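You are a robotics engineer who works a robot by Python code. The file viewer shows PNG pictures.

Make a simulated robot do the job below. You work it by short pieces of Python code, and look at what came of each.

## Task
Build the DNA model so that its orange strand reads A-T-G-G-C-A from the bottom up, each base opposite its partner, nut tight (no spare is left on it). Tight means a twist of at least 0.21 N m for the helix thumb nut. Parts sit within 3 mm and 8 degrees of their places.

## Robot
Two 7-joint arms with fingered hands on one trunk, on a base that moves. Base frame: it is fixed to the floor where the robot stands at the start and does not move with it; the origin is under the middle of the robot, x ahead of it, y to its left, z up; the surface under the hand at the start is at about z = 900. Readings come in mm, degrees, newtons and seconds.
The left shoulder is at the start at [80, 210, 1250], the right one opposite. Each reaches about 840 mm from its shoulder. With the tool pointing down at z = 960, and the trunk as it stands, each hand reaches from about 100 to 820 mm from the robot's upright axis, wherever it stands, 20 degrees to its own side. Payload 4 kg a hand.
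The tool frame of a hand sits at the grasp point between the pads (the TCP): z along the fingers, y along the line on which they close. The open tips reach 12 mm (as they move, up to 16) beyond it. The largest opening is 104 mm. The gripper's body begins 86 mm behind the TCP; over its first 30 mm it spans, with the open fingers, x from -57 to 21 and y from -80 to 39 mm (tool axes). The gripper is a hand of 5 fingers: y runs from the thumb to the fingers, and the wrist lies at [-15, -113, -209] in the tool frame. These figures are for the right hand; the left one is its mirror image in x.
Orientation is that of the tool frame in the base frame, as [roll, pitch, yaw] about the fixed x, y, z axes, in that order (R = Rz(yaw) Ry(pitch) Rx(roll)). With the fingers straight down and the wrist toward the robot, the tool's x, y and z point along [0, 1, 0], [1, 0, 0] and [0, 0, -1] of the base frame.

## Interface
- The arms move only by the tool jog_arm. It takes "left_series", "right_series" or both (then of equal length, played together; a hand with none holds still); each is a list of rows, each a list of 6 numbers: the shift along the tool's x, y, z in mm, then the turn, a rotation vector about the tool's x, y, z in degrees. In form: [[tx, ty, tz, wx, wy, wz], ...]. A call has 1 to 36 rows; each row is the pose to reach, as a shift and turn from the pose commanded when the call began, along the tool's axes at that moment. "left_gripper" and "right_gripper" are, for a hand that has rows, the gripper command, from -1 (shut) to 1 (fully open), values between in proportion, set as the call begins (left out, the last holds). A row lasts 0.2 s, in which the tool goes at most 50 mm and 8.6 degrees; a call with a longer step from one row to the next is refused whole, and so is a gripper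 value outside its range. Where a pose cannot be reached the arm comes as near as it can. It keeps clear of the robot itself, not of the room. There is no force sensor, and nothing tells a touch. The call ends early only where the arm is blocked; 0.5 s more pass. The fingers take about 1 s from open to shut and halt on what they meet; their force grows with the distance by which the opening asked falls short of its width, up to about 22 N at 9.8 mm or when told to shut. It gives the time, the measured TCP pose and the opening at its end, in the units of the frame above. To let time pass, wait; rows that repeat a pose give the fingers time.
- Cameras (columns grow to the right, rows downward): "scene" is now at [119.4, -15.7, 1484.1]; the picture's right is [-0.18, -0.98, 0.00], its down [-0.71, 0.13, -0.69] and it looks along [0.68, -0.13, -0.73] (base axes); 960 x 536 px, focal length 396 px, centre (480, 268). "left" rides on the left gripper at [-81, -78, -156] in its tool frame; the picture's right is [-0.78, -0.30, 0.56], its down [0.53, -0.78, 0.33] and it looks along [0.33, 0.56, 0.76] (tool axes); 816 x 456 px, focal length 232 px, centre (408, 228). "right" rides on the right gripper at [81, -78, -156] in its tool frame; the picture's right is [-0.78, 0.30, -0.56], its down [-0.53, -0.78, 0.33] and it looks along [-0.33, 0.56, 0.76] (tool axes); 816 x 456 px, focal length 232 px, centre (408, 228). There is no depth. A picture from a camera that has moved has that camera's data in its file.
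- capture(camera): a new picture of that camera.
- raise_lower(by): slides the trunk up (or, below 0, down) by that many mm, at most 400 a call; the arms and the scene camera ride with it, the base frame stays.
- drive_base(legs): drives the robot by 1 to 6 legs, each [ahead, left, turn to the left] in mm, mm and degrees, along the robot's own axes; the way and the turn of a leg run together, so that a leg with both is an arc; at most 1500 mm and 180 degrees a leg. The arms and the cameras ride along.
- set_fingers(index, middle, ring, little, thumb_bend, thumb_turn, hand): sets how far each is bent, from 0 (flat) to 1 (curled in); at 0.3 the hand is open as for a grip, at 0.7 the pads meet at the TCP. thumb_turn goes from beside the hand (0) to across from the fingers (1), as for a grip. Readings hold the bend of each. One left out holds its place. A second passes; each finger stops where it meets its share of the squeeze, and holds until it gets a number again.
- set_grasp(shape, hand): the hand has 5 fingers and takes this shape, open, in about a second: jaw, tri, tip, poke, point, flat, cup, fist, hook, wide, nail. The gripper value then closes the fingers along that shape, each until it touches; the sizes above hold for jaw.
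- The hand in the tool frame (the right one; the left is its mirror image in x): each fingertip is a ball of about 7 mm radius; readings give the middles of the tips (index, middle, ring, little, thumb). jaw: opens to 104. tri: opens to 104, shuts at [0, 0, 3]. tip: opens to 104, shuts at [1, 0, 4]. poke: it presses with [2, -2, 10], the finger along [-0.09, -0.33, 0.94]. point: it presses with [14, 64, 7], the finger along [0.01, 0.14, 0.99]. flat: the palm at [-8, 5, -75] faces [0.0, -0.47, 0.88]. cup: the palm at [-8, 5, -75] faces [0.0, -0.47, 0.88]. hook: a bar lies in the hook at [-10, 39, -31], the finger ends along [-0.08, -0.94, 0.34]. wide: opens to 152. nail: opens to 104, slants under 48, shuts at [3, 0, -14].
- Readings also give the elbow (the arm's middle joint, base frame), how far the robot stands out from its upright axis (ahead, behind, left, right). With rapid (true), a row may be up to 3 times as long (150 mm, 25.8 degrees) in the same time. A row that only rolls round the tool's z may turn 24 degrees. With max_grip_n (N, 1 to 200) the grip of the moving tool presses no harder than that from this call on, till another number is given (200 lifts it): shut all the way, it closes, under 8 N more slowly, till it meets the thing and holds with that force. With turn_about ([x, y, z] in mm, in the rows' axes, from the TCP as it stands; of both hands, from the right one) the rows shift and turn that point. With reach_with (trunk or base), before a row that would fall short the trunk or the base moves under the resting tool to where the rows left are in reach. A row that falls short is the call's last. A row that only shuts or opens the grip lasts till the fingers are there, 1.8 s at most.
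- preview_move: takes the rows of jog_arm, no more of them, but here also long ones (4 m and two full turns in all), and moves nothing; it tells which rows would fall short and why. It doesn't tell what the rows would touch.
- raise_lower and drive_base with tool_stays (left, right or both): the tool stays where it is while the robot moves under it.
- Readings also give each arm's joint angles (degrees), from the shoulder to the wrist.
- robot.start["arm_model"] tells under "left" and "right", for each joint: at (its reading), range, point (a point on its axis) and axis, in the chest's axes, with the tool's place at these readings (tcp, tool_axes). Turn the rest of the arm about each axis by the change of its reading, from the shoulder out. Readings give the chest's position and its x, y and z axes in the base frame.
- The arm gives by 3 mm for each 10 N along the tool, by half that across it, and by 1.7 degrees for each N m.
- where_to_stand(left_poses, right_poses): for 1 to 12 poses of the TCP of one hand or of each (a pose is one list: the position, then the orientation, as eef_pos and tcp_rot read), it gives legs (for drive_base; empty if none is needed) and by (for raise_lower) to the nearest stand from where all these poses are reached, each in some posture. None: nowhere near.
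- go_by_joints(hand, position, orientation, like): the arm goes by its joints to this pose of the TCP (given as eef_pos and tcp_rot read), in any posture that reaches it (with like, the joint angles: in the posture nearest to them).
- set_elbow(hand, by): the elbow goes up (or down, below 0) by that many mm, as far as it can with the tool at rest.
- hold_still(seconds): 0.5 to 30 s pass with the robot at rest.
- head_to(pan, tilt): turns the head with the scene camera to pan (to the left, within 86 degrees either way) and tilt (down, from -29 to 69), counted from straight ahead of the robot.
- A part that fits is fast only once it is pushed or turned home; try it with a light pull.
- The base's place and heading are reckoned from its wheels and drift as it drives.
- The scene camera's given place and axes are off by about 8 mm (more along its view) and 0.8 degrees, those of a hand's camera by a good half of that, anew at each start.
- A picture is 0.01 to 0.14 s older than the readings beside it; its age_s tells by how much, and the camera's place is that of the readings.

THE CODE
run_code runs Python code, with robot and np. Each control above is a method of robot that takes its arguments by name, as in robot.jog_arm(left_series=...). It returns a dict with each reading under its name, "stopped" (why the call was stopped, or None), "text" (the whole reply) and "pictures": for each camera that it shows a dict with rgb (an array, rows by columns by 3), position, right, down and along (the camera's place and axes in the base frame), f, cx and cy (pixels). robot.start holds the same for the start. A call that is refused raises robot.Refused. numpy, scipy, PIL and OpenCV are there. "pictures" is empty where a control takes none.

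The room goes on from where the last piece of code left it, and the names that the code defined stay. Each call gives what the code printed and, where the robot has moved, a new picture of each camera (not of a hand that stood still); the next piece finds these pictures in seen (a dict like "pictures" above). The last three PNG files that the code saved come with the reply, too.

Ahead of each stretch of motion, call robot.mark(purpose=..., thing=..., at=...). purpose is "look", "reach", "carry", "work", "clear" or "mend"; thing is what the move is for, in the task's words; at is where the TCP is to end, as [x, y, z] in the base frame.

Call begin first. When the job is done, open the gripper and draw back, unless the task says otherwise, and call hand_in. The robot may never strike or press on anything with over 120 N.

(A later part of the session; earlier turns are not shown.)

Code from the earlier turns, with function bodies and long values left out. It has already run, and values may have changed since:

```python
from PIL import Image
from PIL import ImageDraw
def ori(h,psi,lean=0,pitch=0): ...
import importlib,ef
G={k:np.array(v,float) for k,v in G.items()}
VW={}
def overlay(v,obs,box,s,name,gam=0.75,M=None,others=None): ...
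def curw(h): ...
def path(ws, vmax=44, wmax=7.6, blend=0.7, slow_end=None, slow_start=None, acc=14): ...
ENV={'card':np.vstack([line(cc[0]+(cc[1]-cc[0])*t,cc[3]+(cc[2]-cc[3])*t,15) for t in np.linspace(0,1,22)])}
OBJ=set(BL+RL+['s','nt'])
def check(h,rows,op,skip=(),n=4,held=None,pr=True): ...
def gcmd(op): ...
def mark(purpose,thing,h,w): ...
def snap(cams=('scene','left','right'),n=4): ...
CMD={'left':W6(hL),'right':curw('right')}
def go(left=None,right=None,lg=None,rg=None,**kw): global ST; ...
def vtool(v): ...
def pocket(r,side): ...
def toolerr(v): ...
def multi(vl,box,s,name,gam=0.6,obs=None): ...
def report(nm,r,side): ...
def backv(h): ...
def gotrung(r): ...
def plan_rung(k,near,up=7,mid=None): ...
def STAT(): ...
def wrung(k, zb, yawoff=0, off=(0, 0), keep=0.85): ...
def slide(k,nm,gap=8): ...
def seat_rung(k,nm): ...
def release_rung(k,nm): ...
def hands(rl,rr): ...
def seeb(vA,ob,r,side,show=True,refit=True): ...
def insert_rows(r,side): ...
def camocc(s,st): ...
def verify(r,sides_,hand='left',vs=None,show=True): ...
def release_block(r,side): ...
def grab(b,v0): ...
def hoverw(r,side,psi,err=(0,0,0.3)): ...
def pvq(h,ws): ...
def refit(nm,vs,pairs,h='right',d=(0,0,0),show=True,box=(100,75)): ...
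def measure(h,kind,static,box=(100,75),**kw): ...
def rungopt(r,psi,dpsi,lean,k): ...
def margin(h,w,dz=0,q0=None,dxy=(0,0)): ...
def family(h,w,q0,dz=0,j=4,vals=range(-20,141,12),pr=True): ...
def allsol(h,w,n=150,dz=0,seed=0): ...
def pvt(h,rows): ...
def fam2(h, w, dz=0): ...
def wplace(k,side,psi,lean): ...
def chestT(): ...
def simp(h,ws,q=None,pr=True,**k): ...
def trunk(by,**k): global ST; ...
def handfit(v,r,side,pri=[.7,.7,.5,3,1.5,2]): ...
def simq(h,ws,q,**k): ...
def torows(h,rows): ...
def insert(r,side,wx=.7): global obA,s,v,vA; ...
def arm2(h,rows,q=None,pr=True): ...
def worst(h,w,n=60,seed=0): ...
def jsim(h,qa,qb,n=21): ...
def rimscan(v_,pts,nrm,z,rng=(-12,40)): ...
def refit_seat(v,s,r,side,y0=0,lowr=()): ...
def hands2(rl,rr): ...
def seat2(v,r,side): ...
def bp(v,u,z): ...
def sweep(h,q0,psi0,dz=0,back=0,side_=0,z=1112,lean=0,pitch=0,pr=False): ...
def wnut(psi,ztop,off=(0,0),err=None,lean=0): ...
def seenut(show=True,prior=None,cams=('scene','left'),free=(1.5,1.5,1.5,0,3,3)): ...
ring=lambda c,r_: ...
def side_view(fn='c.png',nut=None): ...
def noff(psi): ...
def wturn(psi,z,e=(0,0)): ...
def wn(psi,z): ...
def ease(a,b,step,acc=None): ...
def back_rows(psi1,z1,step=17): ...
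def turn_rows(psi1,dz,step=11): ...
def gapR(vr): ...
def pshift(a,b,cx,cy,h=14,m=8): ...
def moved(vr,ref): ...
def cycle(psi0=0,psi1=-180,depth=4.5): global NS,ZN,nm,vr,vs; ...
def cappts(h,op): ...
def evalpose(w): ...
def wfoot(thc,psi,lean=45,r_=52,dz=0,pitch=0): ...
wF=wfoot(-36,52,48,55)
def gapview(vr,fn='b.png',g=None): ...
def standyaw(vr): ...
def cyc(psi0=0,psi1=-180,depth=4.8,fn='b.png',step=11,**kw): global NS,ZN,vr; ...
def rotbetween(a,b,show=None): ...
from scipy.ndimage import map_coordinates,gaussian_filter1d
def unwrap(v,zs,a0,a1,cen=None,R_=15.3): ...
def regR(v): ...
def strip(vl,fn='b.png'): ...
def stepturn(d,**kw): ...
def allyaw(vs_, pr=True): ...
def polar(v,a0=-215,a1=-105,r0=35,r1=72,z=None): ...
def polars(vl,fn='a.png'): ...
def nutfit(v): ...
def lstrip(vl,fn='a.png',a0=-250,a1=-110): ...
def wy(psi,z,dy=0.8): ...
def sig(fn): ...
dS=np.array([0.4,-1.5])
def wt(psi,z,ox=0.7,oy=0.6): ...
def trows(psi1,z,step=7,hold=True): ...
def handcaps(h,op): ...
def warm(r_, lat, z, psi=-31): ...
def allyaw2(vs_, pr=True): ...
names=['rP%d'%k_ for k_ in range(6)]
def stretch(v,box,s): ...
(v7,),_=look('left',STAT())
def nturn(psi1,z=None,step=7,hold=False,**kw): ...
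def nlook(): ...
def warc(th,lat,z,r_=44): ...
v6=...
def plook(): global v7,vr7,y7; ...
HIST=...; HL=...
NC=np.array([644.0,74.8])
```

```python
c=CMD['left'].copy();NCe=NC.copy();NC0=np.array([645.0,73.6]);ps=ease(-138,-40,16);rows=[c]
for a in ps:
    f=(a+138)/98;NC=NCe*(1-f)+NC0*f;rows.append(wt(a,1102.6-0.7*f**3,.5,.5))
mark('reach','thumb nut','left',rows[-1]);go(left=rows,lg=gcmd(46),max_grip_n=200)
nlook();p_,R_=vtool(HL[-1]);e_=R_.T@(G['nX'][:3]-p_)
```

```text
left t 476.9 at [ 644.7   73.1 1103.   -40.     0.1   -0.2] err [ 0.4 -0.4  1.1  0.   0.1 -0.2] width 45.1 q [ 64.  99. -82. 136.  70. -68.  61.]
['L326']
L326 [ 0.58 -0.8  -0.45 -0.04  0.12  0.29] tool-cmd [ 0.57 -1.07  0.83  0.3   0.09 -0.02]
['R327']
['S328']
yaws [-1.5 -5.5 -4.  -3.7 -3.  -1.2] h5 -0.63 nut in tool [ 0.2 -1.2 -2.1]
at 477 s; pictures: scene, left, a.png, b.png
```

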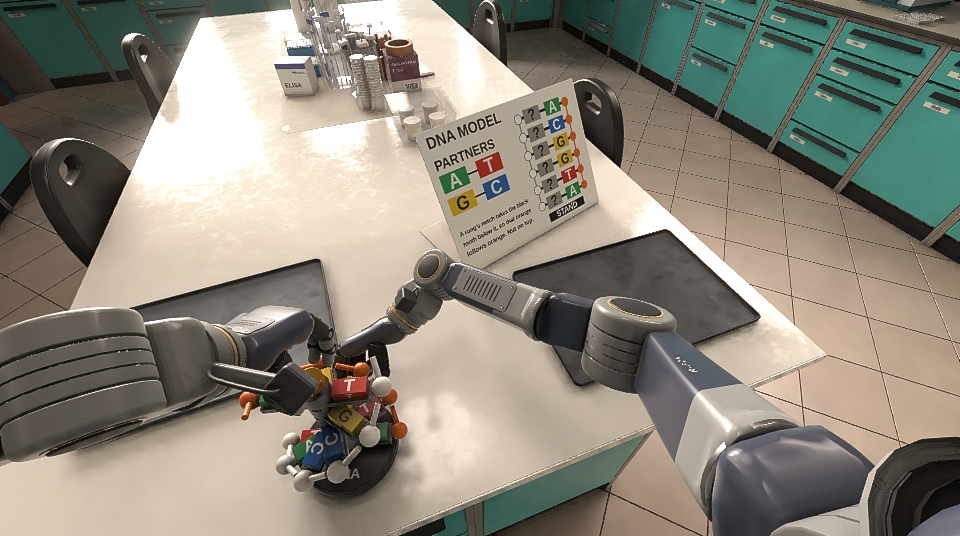

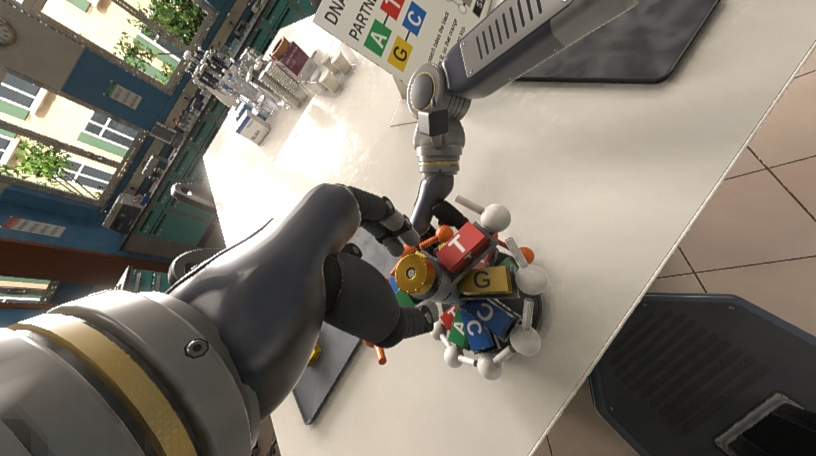

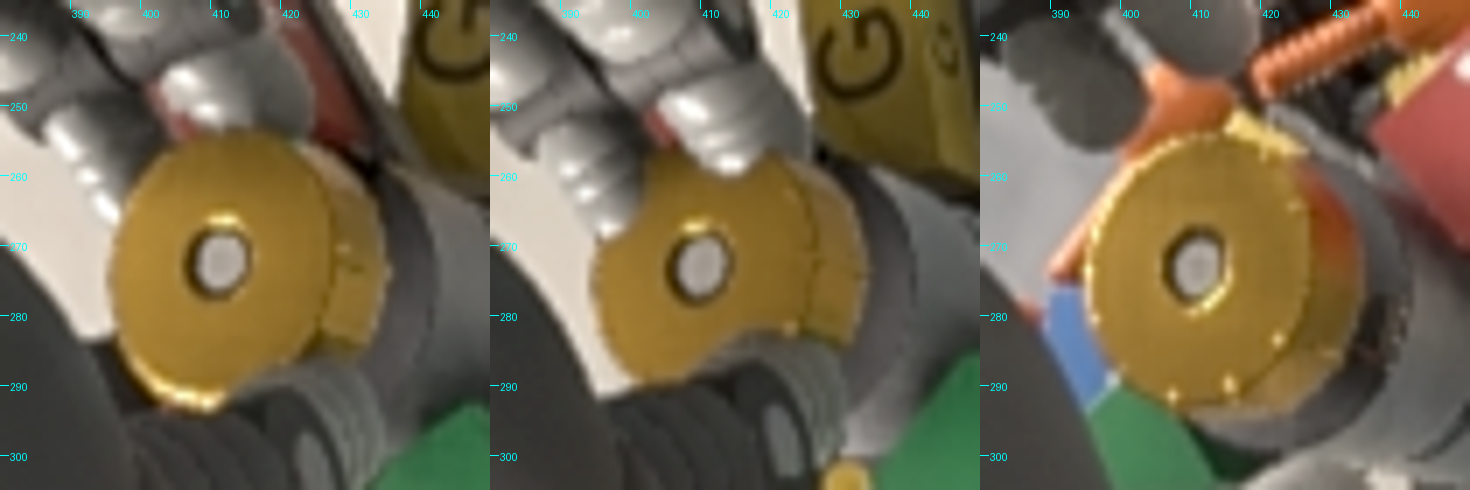

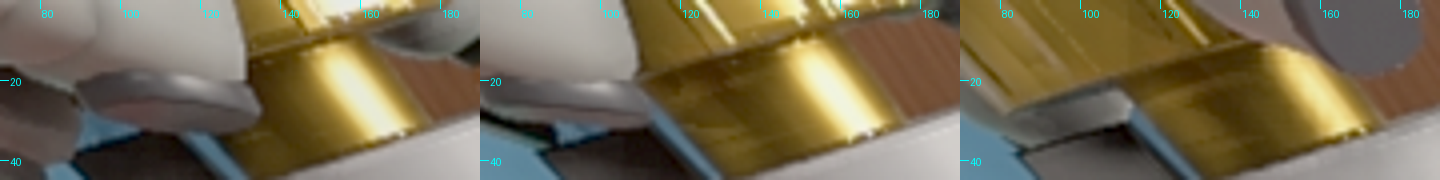

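```python
V={v['id']:v for v in (VW.values() if isinstance(VW,dict) else VW)}
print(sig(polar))
def polarw(v,cen,a0=-215,a1=-150):
    cp=ef.campose(v,G);an=np.arange(a0,a1,.25);rs=np.arange(62,30,-.5);im=np.zeros((len(rs),len(an),3))
    for i,r_ in enumerate(rs):
        U=np.array([ef.pj(v,cp,np.r_[cen+r_*np.array([np.cos(np.radians(a)),np.sin(np.radians(a))]),915.4]) for a in an])
        for ch in range(3):im[i,:,ch]=map_coordinates(v['rgb'][...,ch].astype(float),[U[:,1],U[:,0]],order=1,mode='nearest')
    return im
cen=G['s'][:2];cen0=cen-dS
items=[('R176',cen0),('R236',cen0),('R260',cen),('R303',cen),('R327',cen)]
im=np.vstack([polarw(V[k],c_,-190,-125) for k,c_ in items]);im=Image.fromarray((255*(np.clip(im,0,255)/255)**.6).astype(np.uint8)).resize((im.shape[1]*5,im.shape[0]*3));d=ImageDraw.Draw(im)
for a in range(-185,-125,5):d.text(((a+190)*20,0),str(a),fill=(0,255,255));d.line([((a+190)*20,10),((a+190)*20,im.size[1])],fill=(0,140,140))
im.save('a.png')
```

```text
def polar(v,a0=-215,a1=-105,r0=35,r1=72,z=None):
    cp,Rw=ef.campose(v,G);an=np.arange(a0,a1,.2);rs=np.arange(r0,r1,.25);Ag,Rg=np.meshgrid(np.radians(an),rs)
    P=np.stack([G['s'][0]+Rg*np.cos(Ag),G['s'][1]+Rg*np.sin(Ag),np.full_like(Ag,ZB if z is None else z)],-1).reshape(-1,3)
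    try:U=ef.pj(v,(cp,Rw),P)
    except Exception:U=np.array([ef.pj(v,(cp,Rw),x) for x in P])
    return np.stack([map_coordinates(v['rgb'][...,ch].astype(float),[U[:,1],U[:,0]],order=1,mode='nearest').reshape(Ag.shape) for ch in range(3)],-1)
at 477 s; pictures: a.png
```

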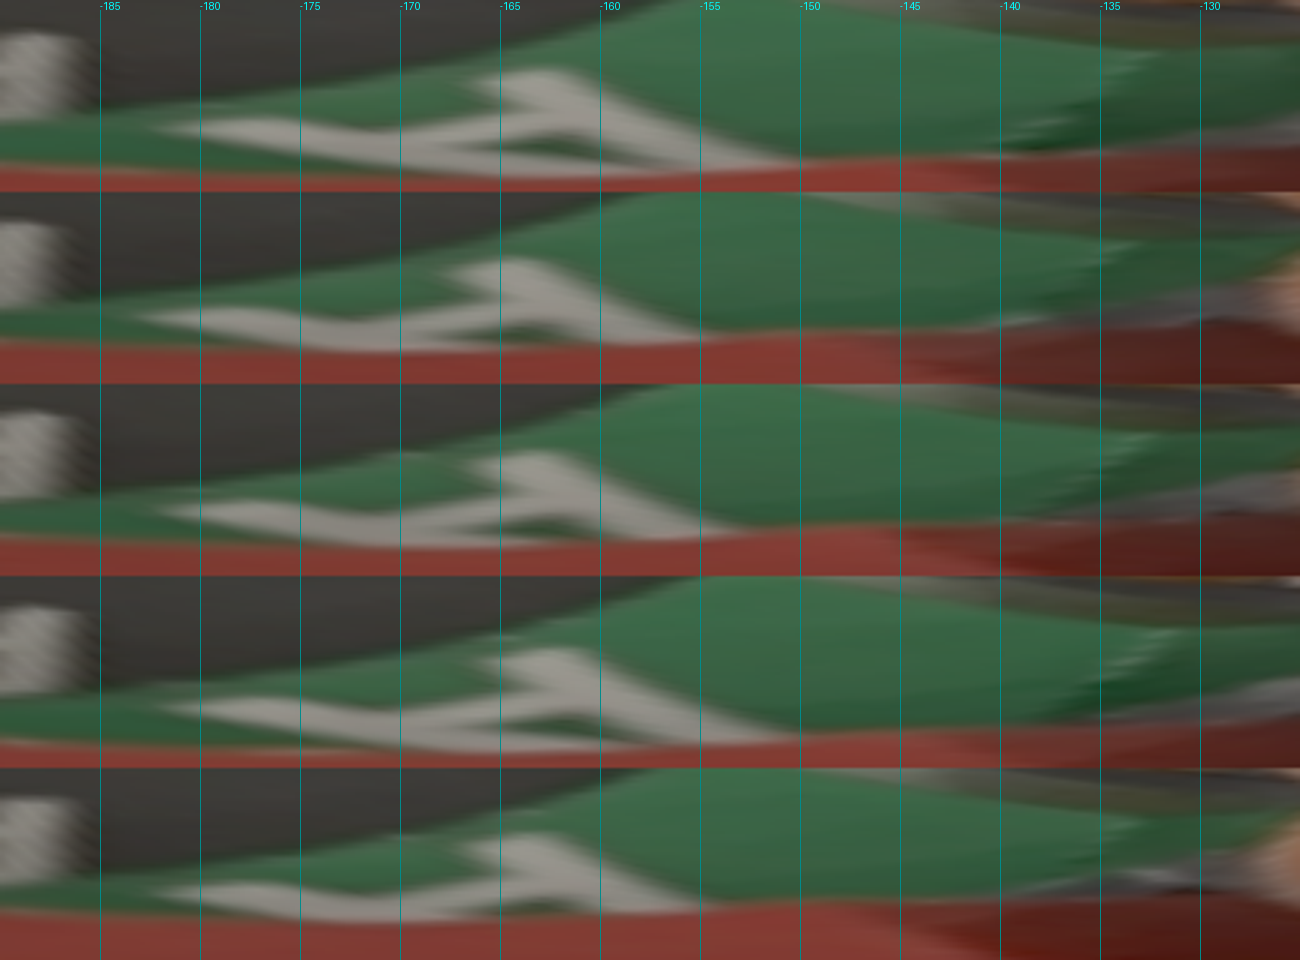

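```python
NC=np.array([644.4,74.3]);nturn(-60,1101.6,step=5,hold=True,lg=-1,max_grip_n=15);nlook()
```

```text
left t 479.7 at [ 644.7   74.9 1102.5  -59.6   -0.    -0.2] err [ 1.   0.4  0.9  0.4 -0.  -0.2] width 22.3 q [ 71.  94. -83. 132.  81. -59.  28.]
[[-8.2, 18.6, 4.6], [8.9, 17.3, 4.0]] [-4.4, -19.4, 2.5] [0.61, 0.62, 1.0, 1.0, 0.61, 1.0]
['L329']
L329 [ 1.49 -0.23  0.1  -0.05 -0.04  0.79] tool-cmd [ 1.86 -0.46  0.77  1.2   0.02 -0.32]
['R330']
['S331']
yaws [-1.8 -5.9 -4.6 -4.4 -3.7 -2.1] h5 -0.62 nut in tool [-1.7  0.4 -2.7]
at 480 s; pictures: scene, left, a.png, b.png
```

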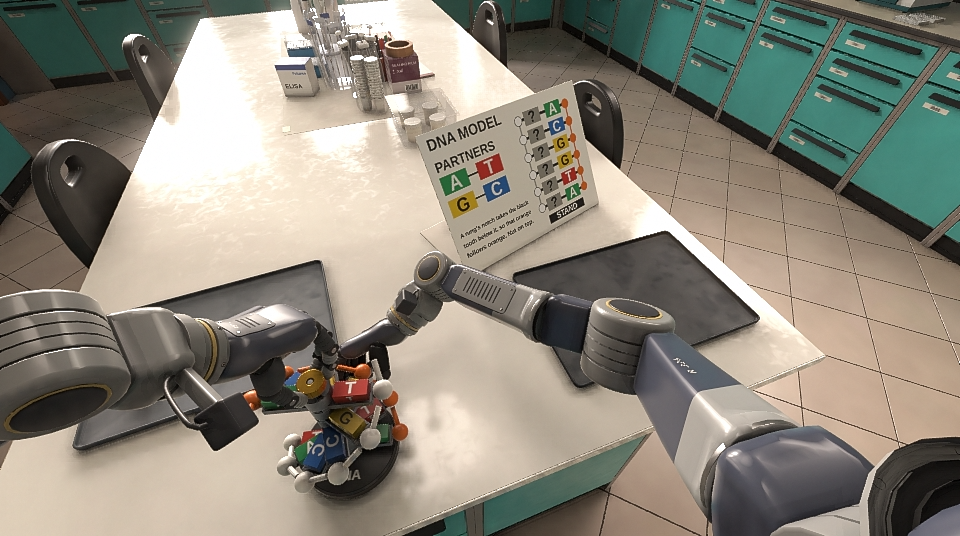

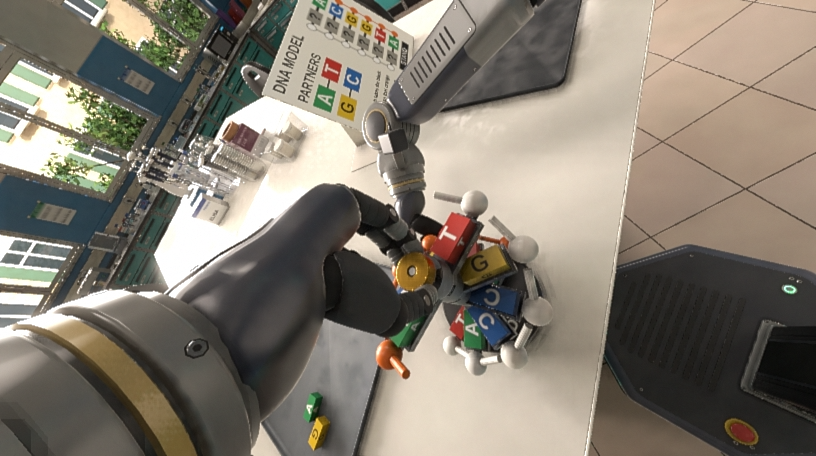

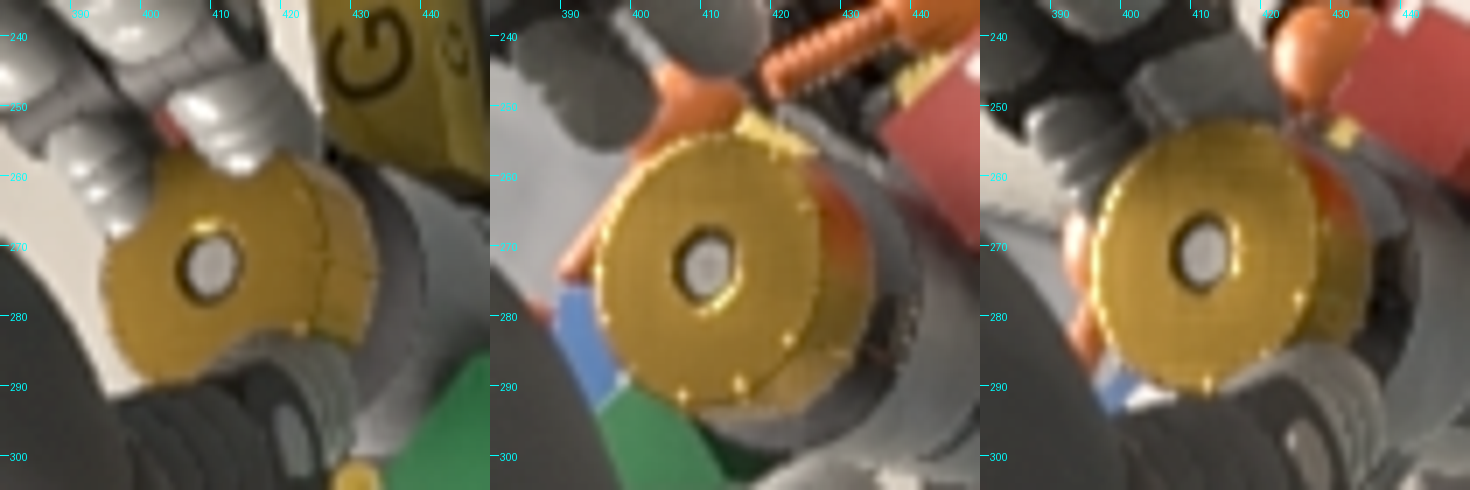

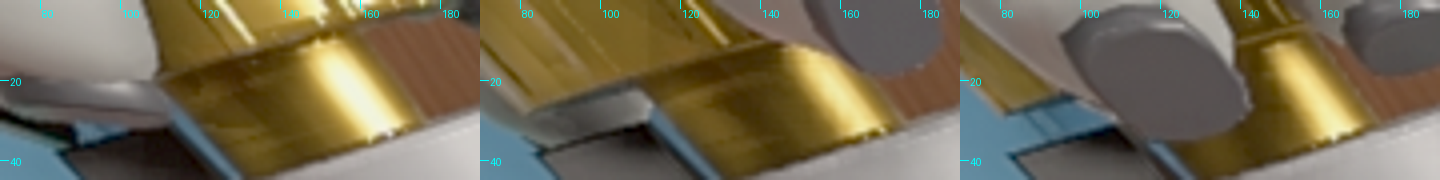

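```python
multi(HIST[-2:],(110,0,190,30),9,'b.png',gam=.7)
lstrip(HL[-2:],'a.png',-260,-120)
v=HIST[-1];cp=ef.campose(v,G)
print([(a,round(float(ef.pj(v,cp,np.r_[G['s'][:2]+15.6*np.array([np.cos(np.radians(a)),np.sin(np.radians(a))]),1098.0])[0]),1)) for a in range(-90,-29,10)])
print([pshift(HIST[-2],HIST[-1],*u_).round(2) for u_ in((470,90),(395,230),(295,352),(295,275))])
```

```text
[(-90, 108.0), (-80, 117.5), (-70, 127.3), (-60, 137.1), (-50, 146.3), (-40, 154.7), (-30, 162.1)]
[array([ 0.06, -0.12]), array([-0.8 ,  0.53]), array([-0.38,  0.29]), array([-0.23,  0.19])]
at 480 s; pictures: b.png, a.png
```

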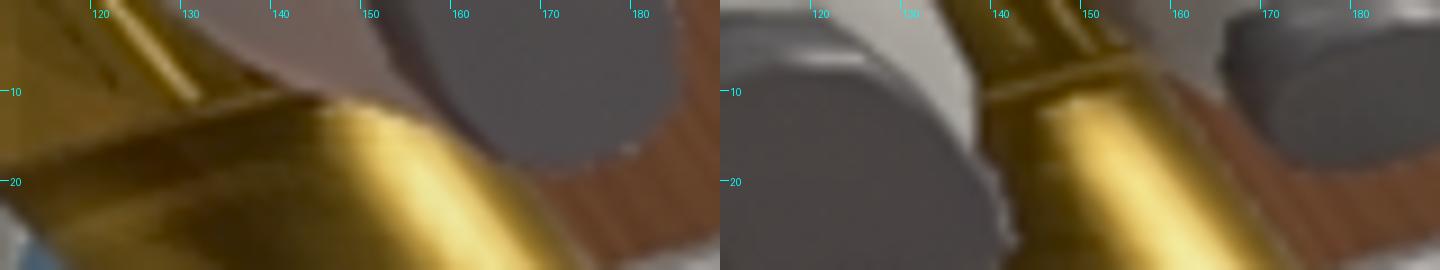

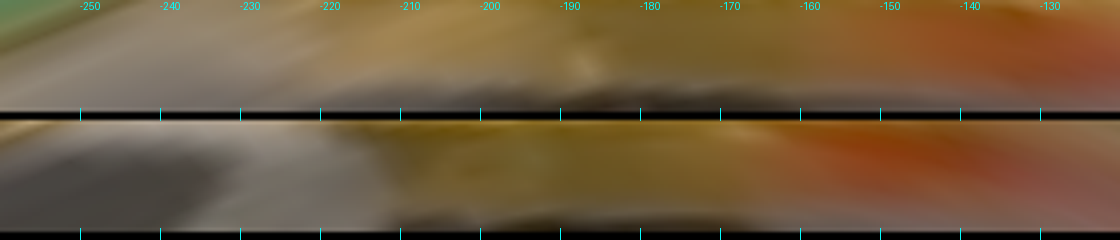

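```python
nturn(-72,1101.5,step=4);nlook();multi(HIST[-2:],(100,0,180,30),9,'b.png',gam=.7)
```

```text
left t 480.9 at [ 646.1   75.2 1101.9  -71.4   -0.1   -0.3] err [ 2.3  0.6  0.4  0.6 -0.1 -0.3] width 21.8 q [ 72.  92. -82. 128.  91. -58.   8.]
[[-9.0, 18.9, 4.0], [8.5, 16.3, 4.2]] [-0.2, -19.5, 2.8] [0.6, 0.63, 1.0, 1.0, 0.61, 1.0]
['L332']
L332 [ 1.81 -0.09  0.71  0.08  0.24  0.52] tool-cmd [ 3.84  0.16  0.74  1.03  0.05 -0.24]
['R333']
['S334']
yaws [-2.  -6.1 -4.8 -4.6 -4.  -2.4] h5 -0.64 nut in tool [-3.8  0.3 -2.8]
at 481 s; pictures: scene, left, a.png, b.png
```

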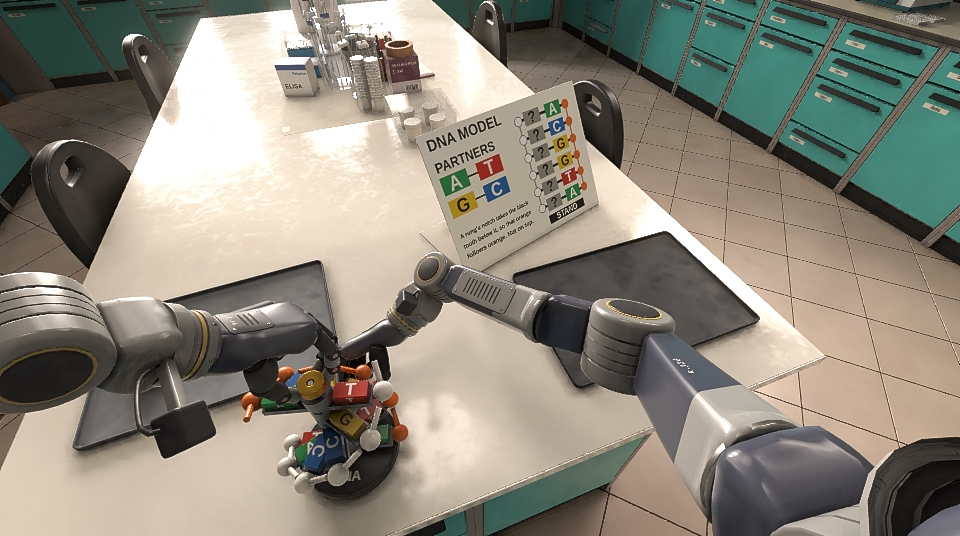

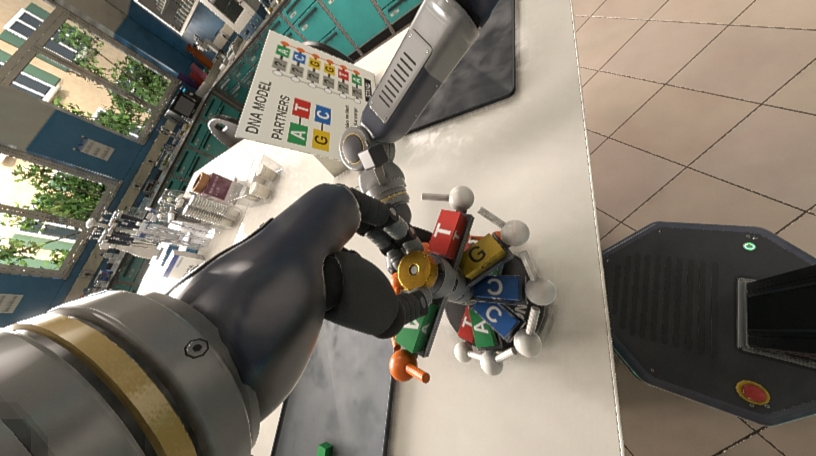

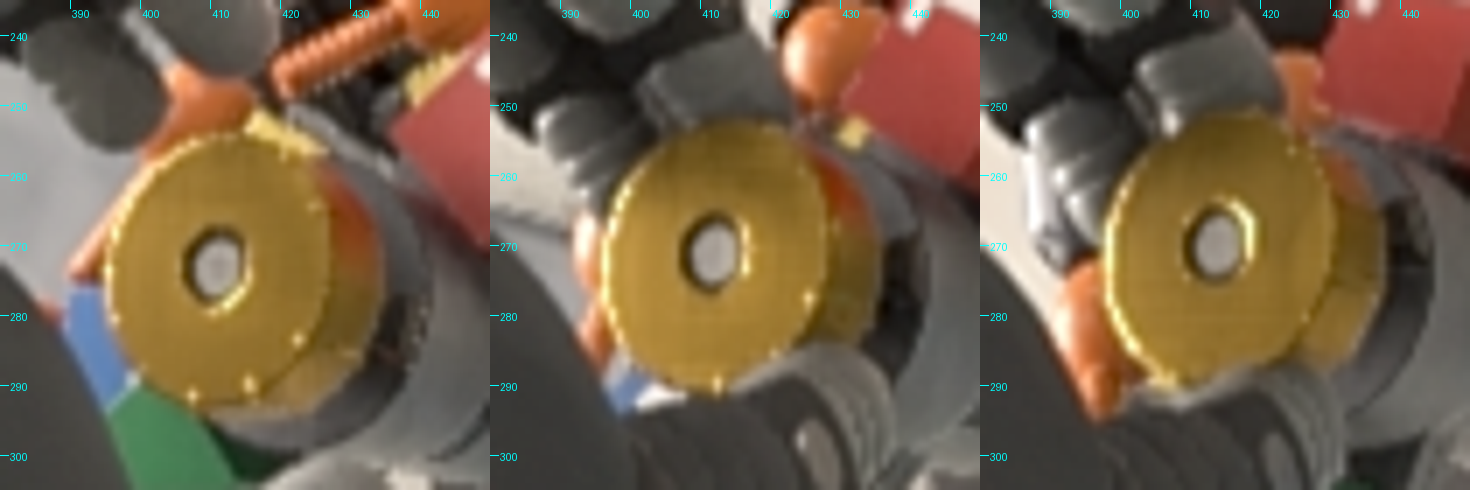

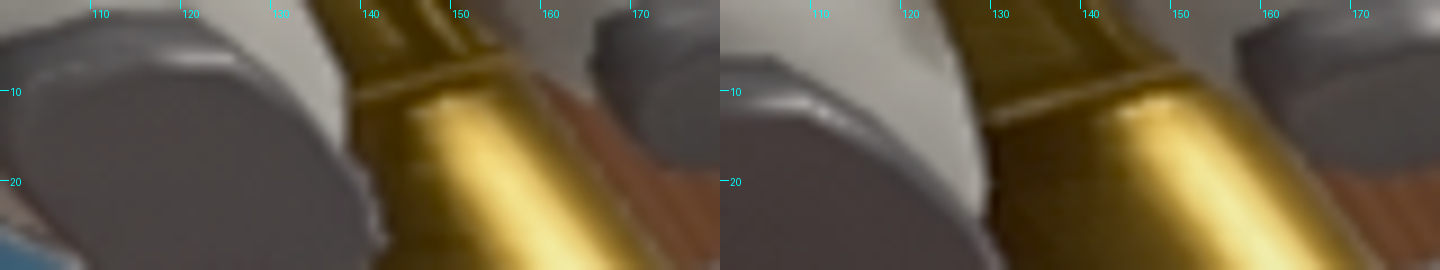

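```python
vload=HL[-1];w_b=curw('left')
mark('clear','thumb nut','left',CMD['left']);go(left=[CMD['left']],lg=gcmd(46),max_grip_n=200)
nlook();vfree=HL[-1];rotbetween(vload,vfree)
d_=toolerr(vload)-toolerr(vfree);print('spring-back (camera)',d_.round(2),'in tool',(ori('left',-72).T@d_[:3]).round(2),'readings',(w_b-curw('left')).round(1))
multi(HIST[-2:],(100,0,180,30),9,'b.png',gam=.7)
```

```text
left t 482.6 at [ 642.6   75.3 1101.4  -71.9    0.1   -0.2] err [-1.2  0.7 -0.1  0.1  0.1 -0.2] width 45.3 q [ 72.  92. -82. 128.  91. -58.   7.]
['L335']
L335 [ 1.63 -0.7   0.49 -0.03 -0.11 -0.34] tool-cmd [ 0.36 -0.35  0.35 -0.16  0.02 -0.24]
['R336']
['S337']
yaws [-1.8 -5.8 -4.3 -4.2 -3.5 -1.8] h5 -0.55 nut in tool [-0.2  0.8 -3. ]
features 192 resid px 0.05 turn about base x,y,z [-0.08  0.14 -0.67] twist N m 0.393
spring-back (camera) [ 3.3   0.49  0.28  0.66 -0.17 -0.02] in tool [ 3.29  0.56 -0.28] readings [ 3.5 -0.1  0.5  0.5 -0.2 -0.1]
at 483 s; pictures: scene, left, a.png, b.png
```

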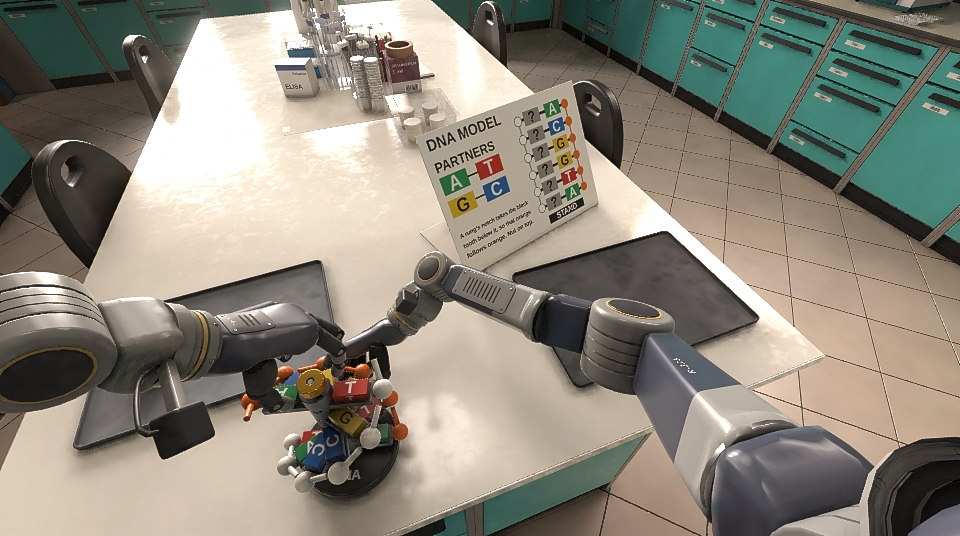

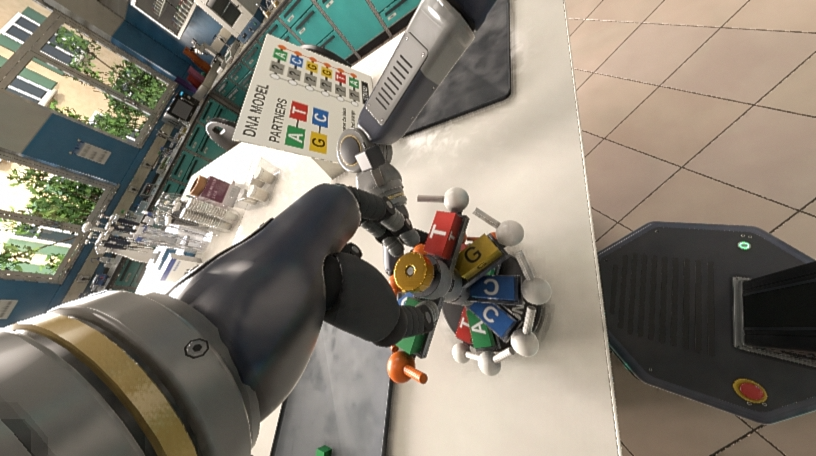

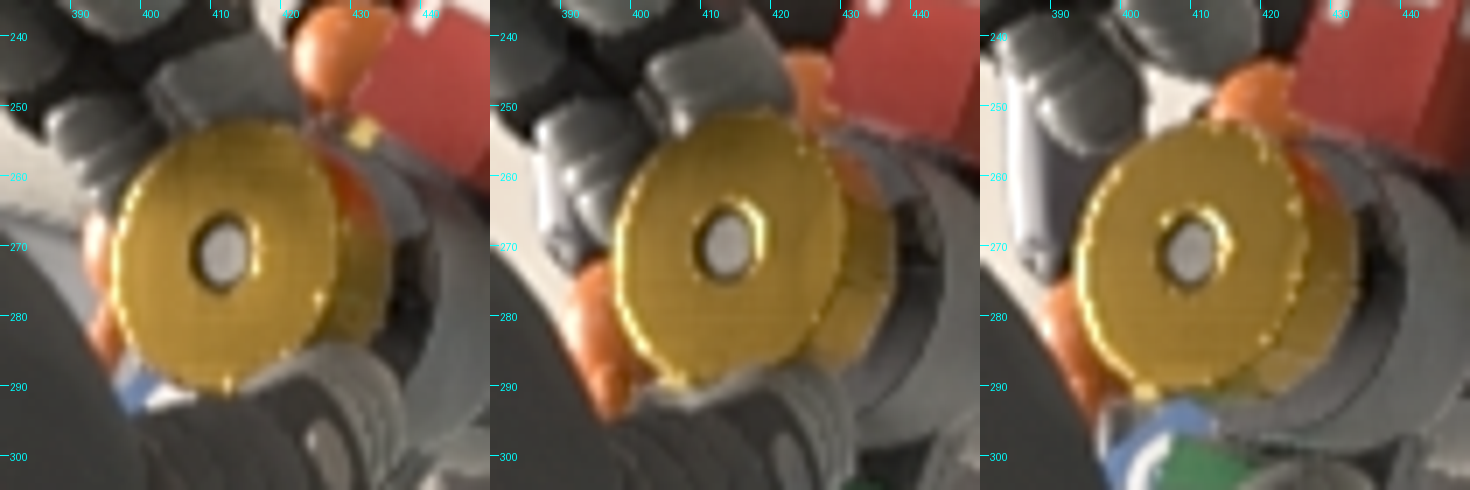

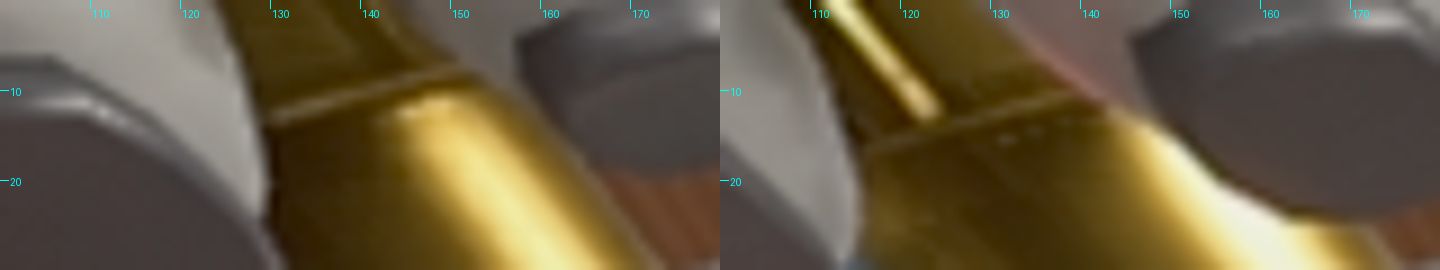

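```python
cL=CMD['left'].copy();cR=CMD['right'].copy();out_=np.r_[np.cos(np.radians(-38)),np.sin(np.radians(-38)),0,0,0,0]
aR=curw('right');print(cR,aR.round(1),wF if 'wF' in globals() else None)
wR1=cR+[0,0,17,0,0,0]+out_*10;wR2=cR+out_*100+[-45,-35,80,-6,-8,0];wR3=np.array([610,-250,1120,22,12,0.])
rR=path([cR,cR+[0,0,13,0,0,0]+out_*2,wR1+out_*25,wR2,wR3],acc=10,slow_start=(25,8))
wL1=cL+[0,0,55,0,0,0];wL2=np.array([720,240,1165,-42,0,0.])
rL=path([cL,wL1,wL2],acc=10,slow_start=(20,10))
print(len(rL),len(rR));print(np.round(rR,1))
check('left',rL,46,n=4);check('right',rR[1:],30,n=6);print('arm',arm2('right',rR,pr=False),arm2('left',rL,pr=False));hands(rL,rR)
print(pvt('left',rL),pvt('right',rR));print(list(ENV))
```

```text
[687.47  37.69 921.31  52.    48.     0.  ] [689.4  42.6 924.2  51.7  48.2  -0.4] [688.93  42.55 922.39  52.    48.     0.  ]
11 16
[[ 688.2   37.2  927.    52.    48.     0. ]
 [ 691.6   34.4  932.7   52.    48.     0. ]
 [ 697.2   30.1  935.3   52.    48.     0. ]
 [ 703.6   24.9  936.7   52.    48.     0. ]
 [ 711.3   13.   943.1   51.5   47.3    0. ]
 [ 716.4   -6.3  957.5   50.2   45.6    0. ]
 [ 718.4  -32.1  978.6   48.1   42.8    0. ]
 [ 712.3  -64.2 1002.7   44.9   38.9    0. ]
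 [ 698.8  -96.6 1024.5   41.2   34.4    0. ]
 [ 680.9 -128.2 1044.4   37.3   29.8    0. ]
 [ 662.6 -159.7 1063.9   33.3   25.2    0. ]
 [ 644.7 -190.4 1083.    29.5   20.7    0. ]
 [ 630.1 -215.4 1098.5   26.3   17.1    0. ]
 [ 619.5 -233.7 1109.9   24.    14.4    0. ]
 [ 612.8 -245.2 1117.    22.6   12.7    0. ]
 [ 610.  -250.  1120.    22.    12.     0. ]]
left 11 rows; near: [('nut', (8.1, 'itip', 0)), ('rP5', (14.2, 'itip', 0)), ('bP5w', (16.2, 'itip', 0)), ('bP5o', (18.7, 'ttip', 0))] ; ik err 0.1 0.0 q [ 99.  93. -69. 117. 102. -70.   1.]
right 15 rows; near: [('s', (10.1, 'ttip', 0)), ('rP2', (12.9, 'thumb', 0)), ('rP1', (14.9, 'thumb', 0)), ('table', (18.0, 'lit', 0)), ('bP1o', (19.8, 'thumb', 0)), ('rP0', (27.8, 'thumb', 0))] ; ik err 0.1 0.0 q [ 62.  85. -78. 101. 102. -67.  -4.]
arm [119.61  93.98] [167.65 329.96]
hand to hand [ 72  76  84  99 128 167 207 238 275 312 346 375 394 402 407 410]
({'every row is in reach': ''}, 11) ({'every row is in reach': ''}, 16)
['card', 'trayL', 'trayR', 'nut']
at 483 s; pictures: scene
```

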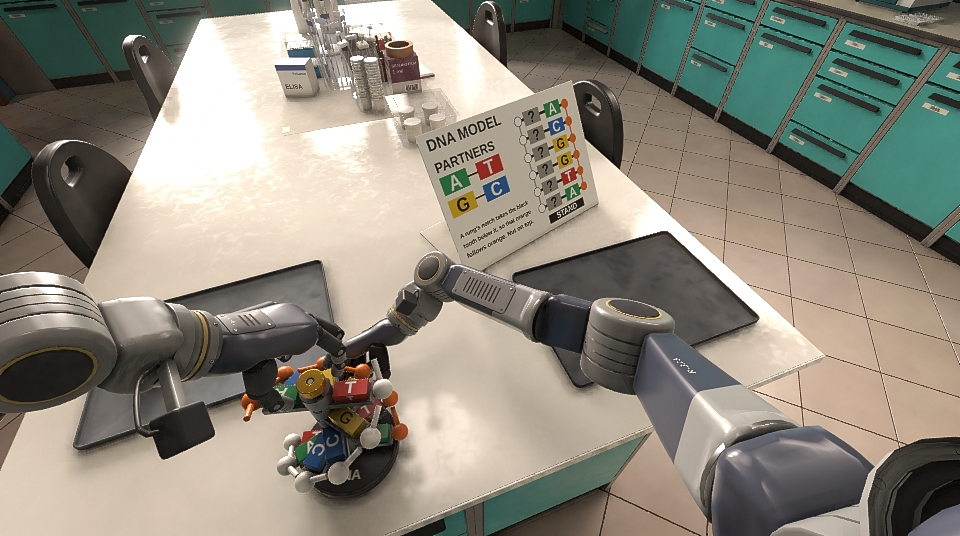

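```python
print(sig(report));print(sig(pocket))
def blocks(vs_):
    allyaw2(vs_,False);y_=allyaw2(vs_,False);print('rung yaws',y_.round(1),'heights',np.array([G[o][2]-G['s'][2]-27*(i+1) for i,o in enumerate(names)]).round(1))
    qs=[]
    for k_ in range(6):
        r='rP%d'%k_
        for sd in 'ow':
            q='q%d%s'%(k_,sd);t,Q=pocket(r,sd);G[q]=np.r_[t,G[r][3],0,0];qs.append(q)
            SD,M,rr=ef.fit(G,[(v,q) for v in vs_],{q:[.8,.8,2,2,2,2]},rads=(3,2,1.2),others=[o for o in OBJ if o!='bP%d%s'%(k_,sd)],verbose=False)
            print([len(m['idx']) for m in M],end=' ');report(q,r,sd)
    return qs
s,=snap(('scene',));camocc(s,s['st']);qs=blocks([s,HL[-1],HIST[-1],v7,v6][:3])
overlay(HIST[-1],qs,(0,0,450,400),3,'a.png',gam=.6,others=names+qs);overlay(HL[-1],qs,(380,180,570,400),5,'b.png',gam=.6,others=names+qs)
```

```text
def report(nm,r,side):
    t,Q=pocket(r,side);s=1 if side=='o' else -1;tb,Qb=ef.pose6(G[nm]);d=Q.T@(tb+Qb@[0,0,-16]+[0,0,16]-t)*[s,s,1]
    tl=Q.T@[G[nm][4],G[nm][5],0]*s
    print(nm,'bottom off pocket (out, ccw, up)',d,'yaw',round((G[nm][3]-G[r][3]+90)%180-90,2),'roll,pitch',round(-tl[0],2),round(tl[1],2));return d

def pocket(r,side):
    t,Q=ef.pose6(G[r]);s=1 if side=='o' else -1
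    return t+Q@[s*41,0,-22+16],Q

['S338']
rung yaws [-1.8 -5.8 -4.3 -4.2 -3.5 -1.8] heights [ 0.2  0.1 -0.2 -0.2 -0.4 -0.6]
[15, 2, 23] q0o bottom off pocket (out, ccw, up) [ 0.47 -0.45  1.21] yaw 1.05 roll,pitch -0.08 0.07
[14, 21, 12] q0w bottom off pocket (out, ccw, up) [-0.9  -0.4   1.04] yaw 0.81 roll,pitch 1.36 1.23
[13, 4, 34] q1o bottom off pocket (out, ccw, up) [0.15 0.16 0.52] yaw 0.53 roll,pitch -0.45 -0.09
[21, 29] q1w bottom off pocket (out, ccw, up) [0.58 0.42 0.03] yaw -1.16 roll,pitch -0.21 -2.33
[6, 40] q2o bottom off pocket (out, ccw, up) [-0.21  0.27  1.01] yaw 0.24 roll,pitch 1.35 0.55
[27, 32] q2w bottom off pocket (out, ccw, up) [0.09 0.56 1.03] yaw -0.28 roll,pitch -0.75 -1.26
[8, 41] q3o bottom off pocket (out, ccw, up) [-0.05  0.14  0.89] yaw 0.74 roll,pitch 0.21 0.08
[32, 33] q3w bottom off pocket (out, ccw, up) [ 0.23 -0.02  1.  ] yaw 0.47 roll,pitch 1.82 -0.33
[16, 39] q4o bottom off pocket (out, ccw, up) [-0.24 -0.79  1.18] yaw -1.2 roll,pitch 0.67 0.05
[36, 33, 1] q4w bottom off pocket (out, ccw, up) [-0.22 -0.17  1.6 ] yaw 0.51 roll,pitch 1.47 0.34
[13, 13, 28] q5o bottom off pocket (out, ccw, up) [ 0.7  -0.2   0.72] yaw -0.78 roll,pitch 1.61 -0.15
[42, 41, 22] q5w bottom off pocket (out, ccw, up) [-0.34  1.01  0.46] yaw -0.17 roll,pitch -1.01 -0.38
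at 483 s; pictures: a.png, b.png
```

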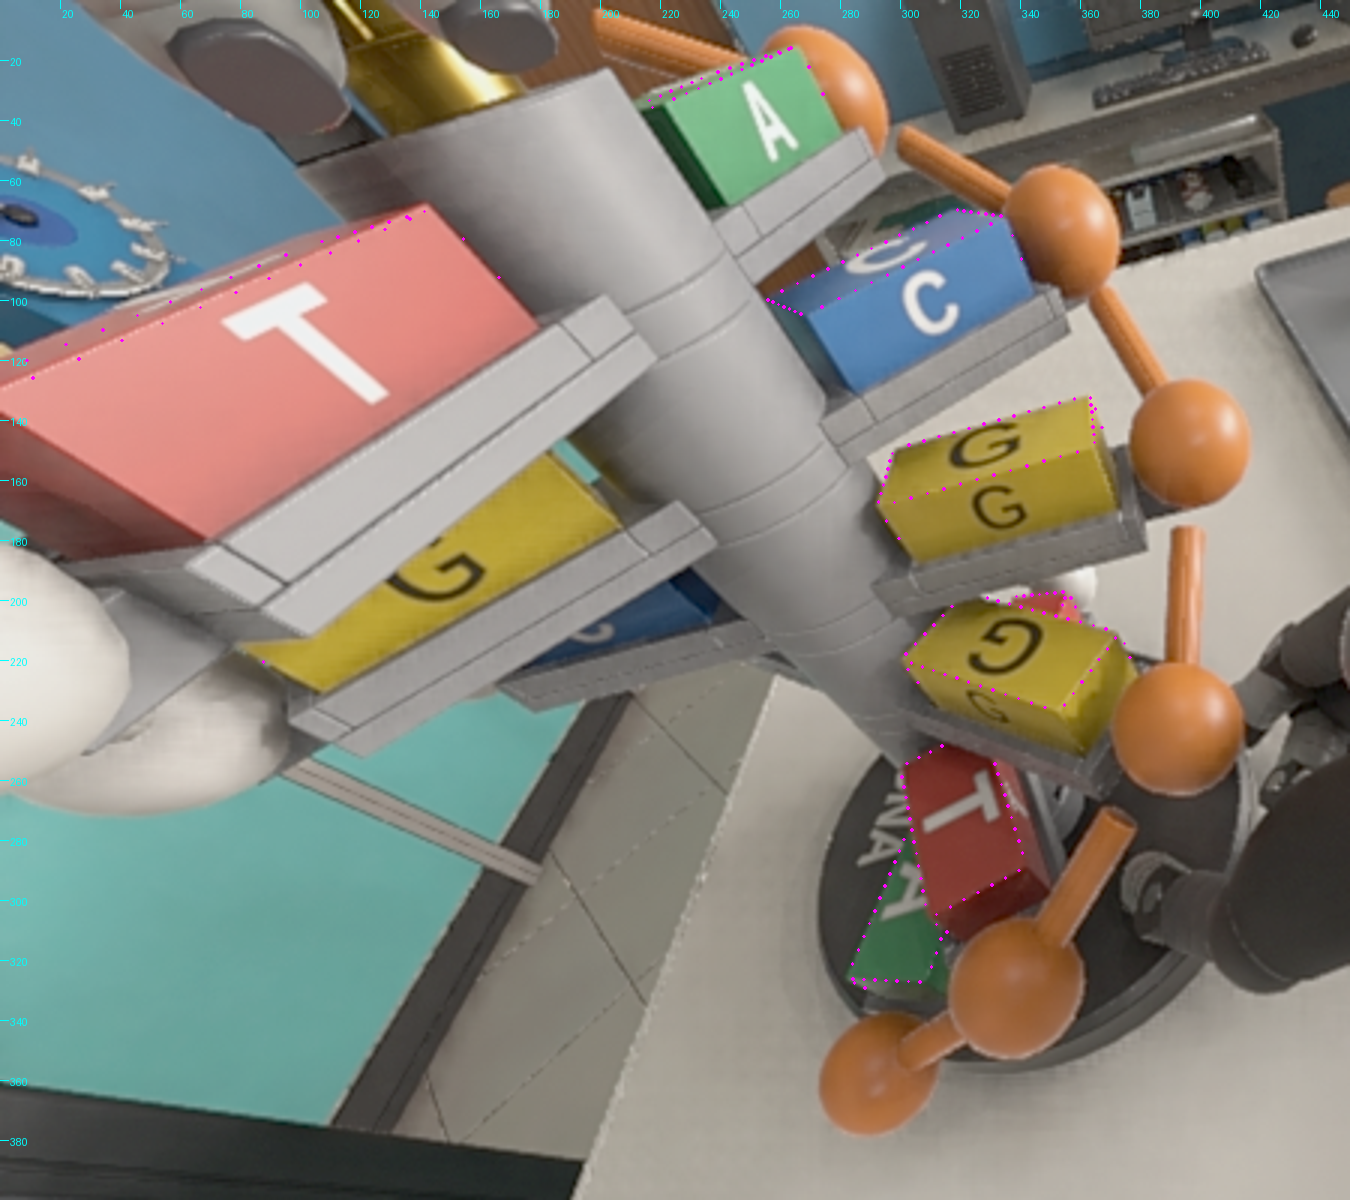

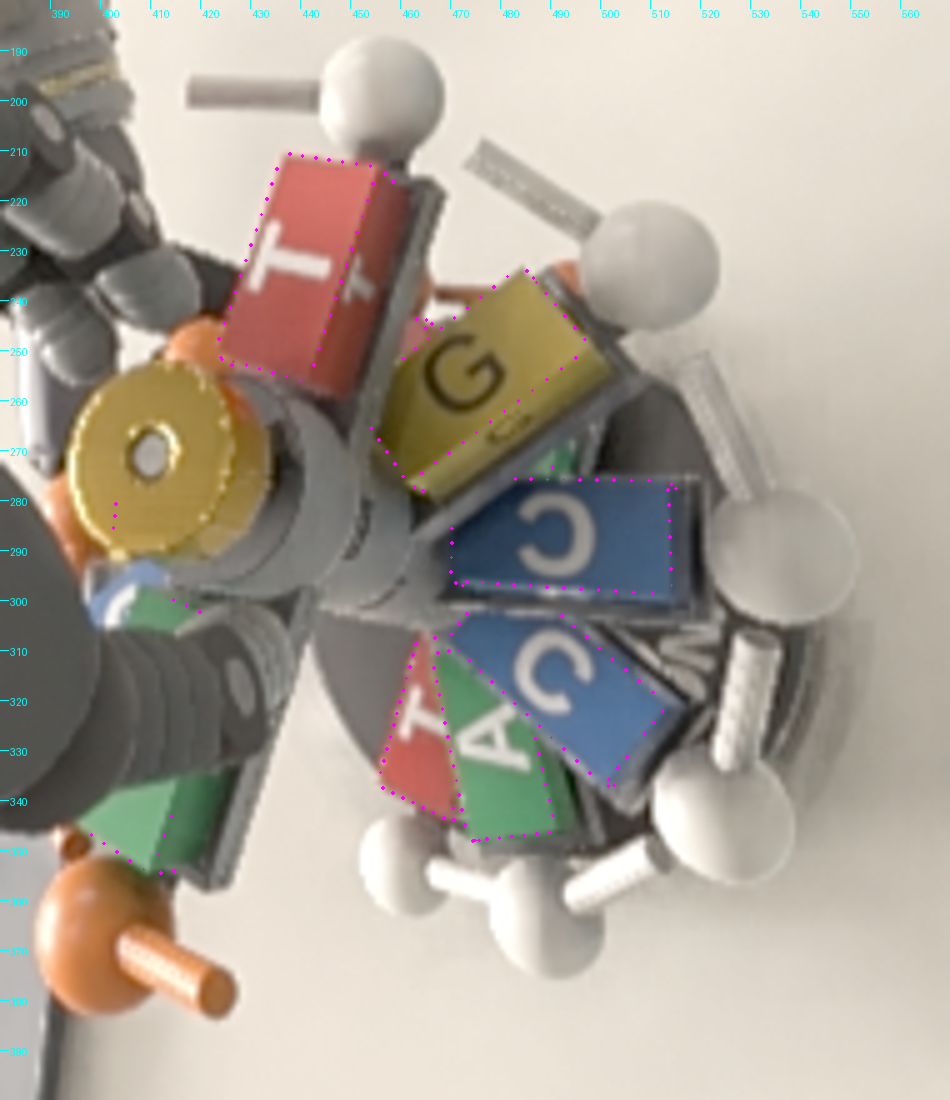

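```python
mark('clear','DNA model','left',wL2);go(left=rL,right=rR,lg=gcmd(60))
```

```text
left t 486.3 at [ 719.7  239.  1164.4  -42.1    0.3    0.2] err [-0.3 -1.  -0.6 -0.1  0.3  0.2] width 58.8 q [ 99.  93. -69. 118. 103. -70.   1.]
right t 486.3 at [ 610.2 -246.  1119.4   21.8   12.    -0.1] err [ 0.2  4.  -0.6 -0.2  0.  -0.1] width 30.3 q [ 62.  84. -77. 102. 101. -67.  -2.]
at 486 s; pictures: scene, right, left
```

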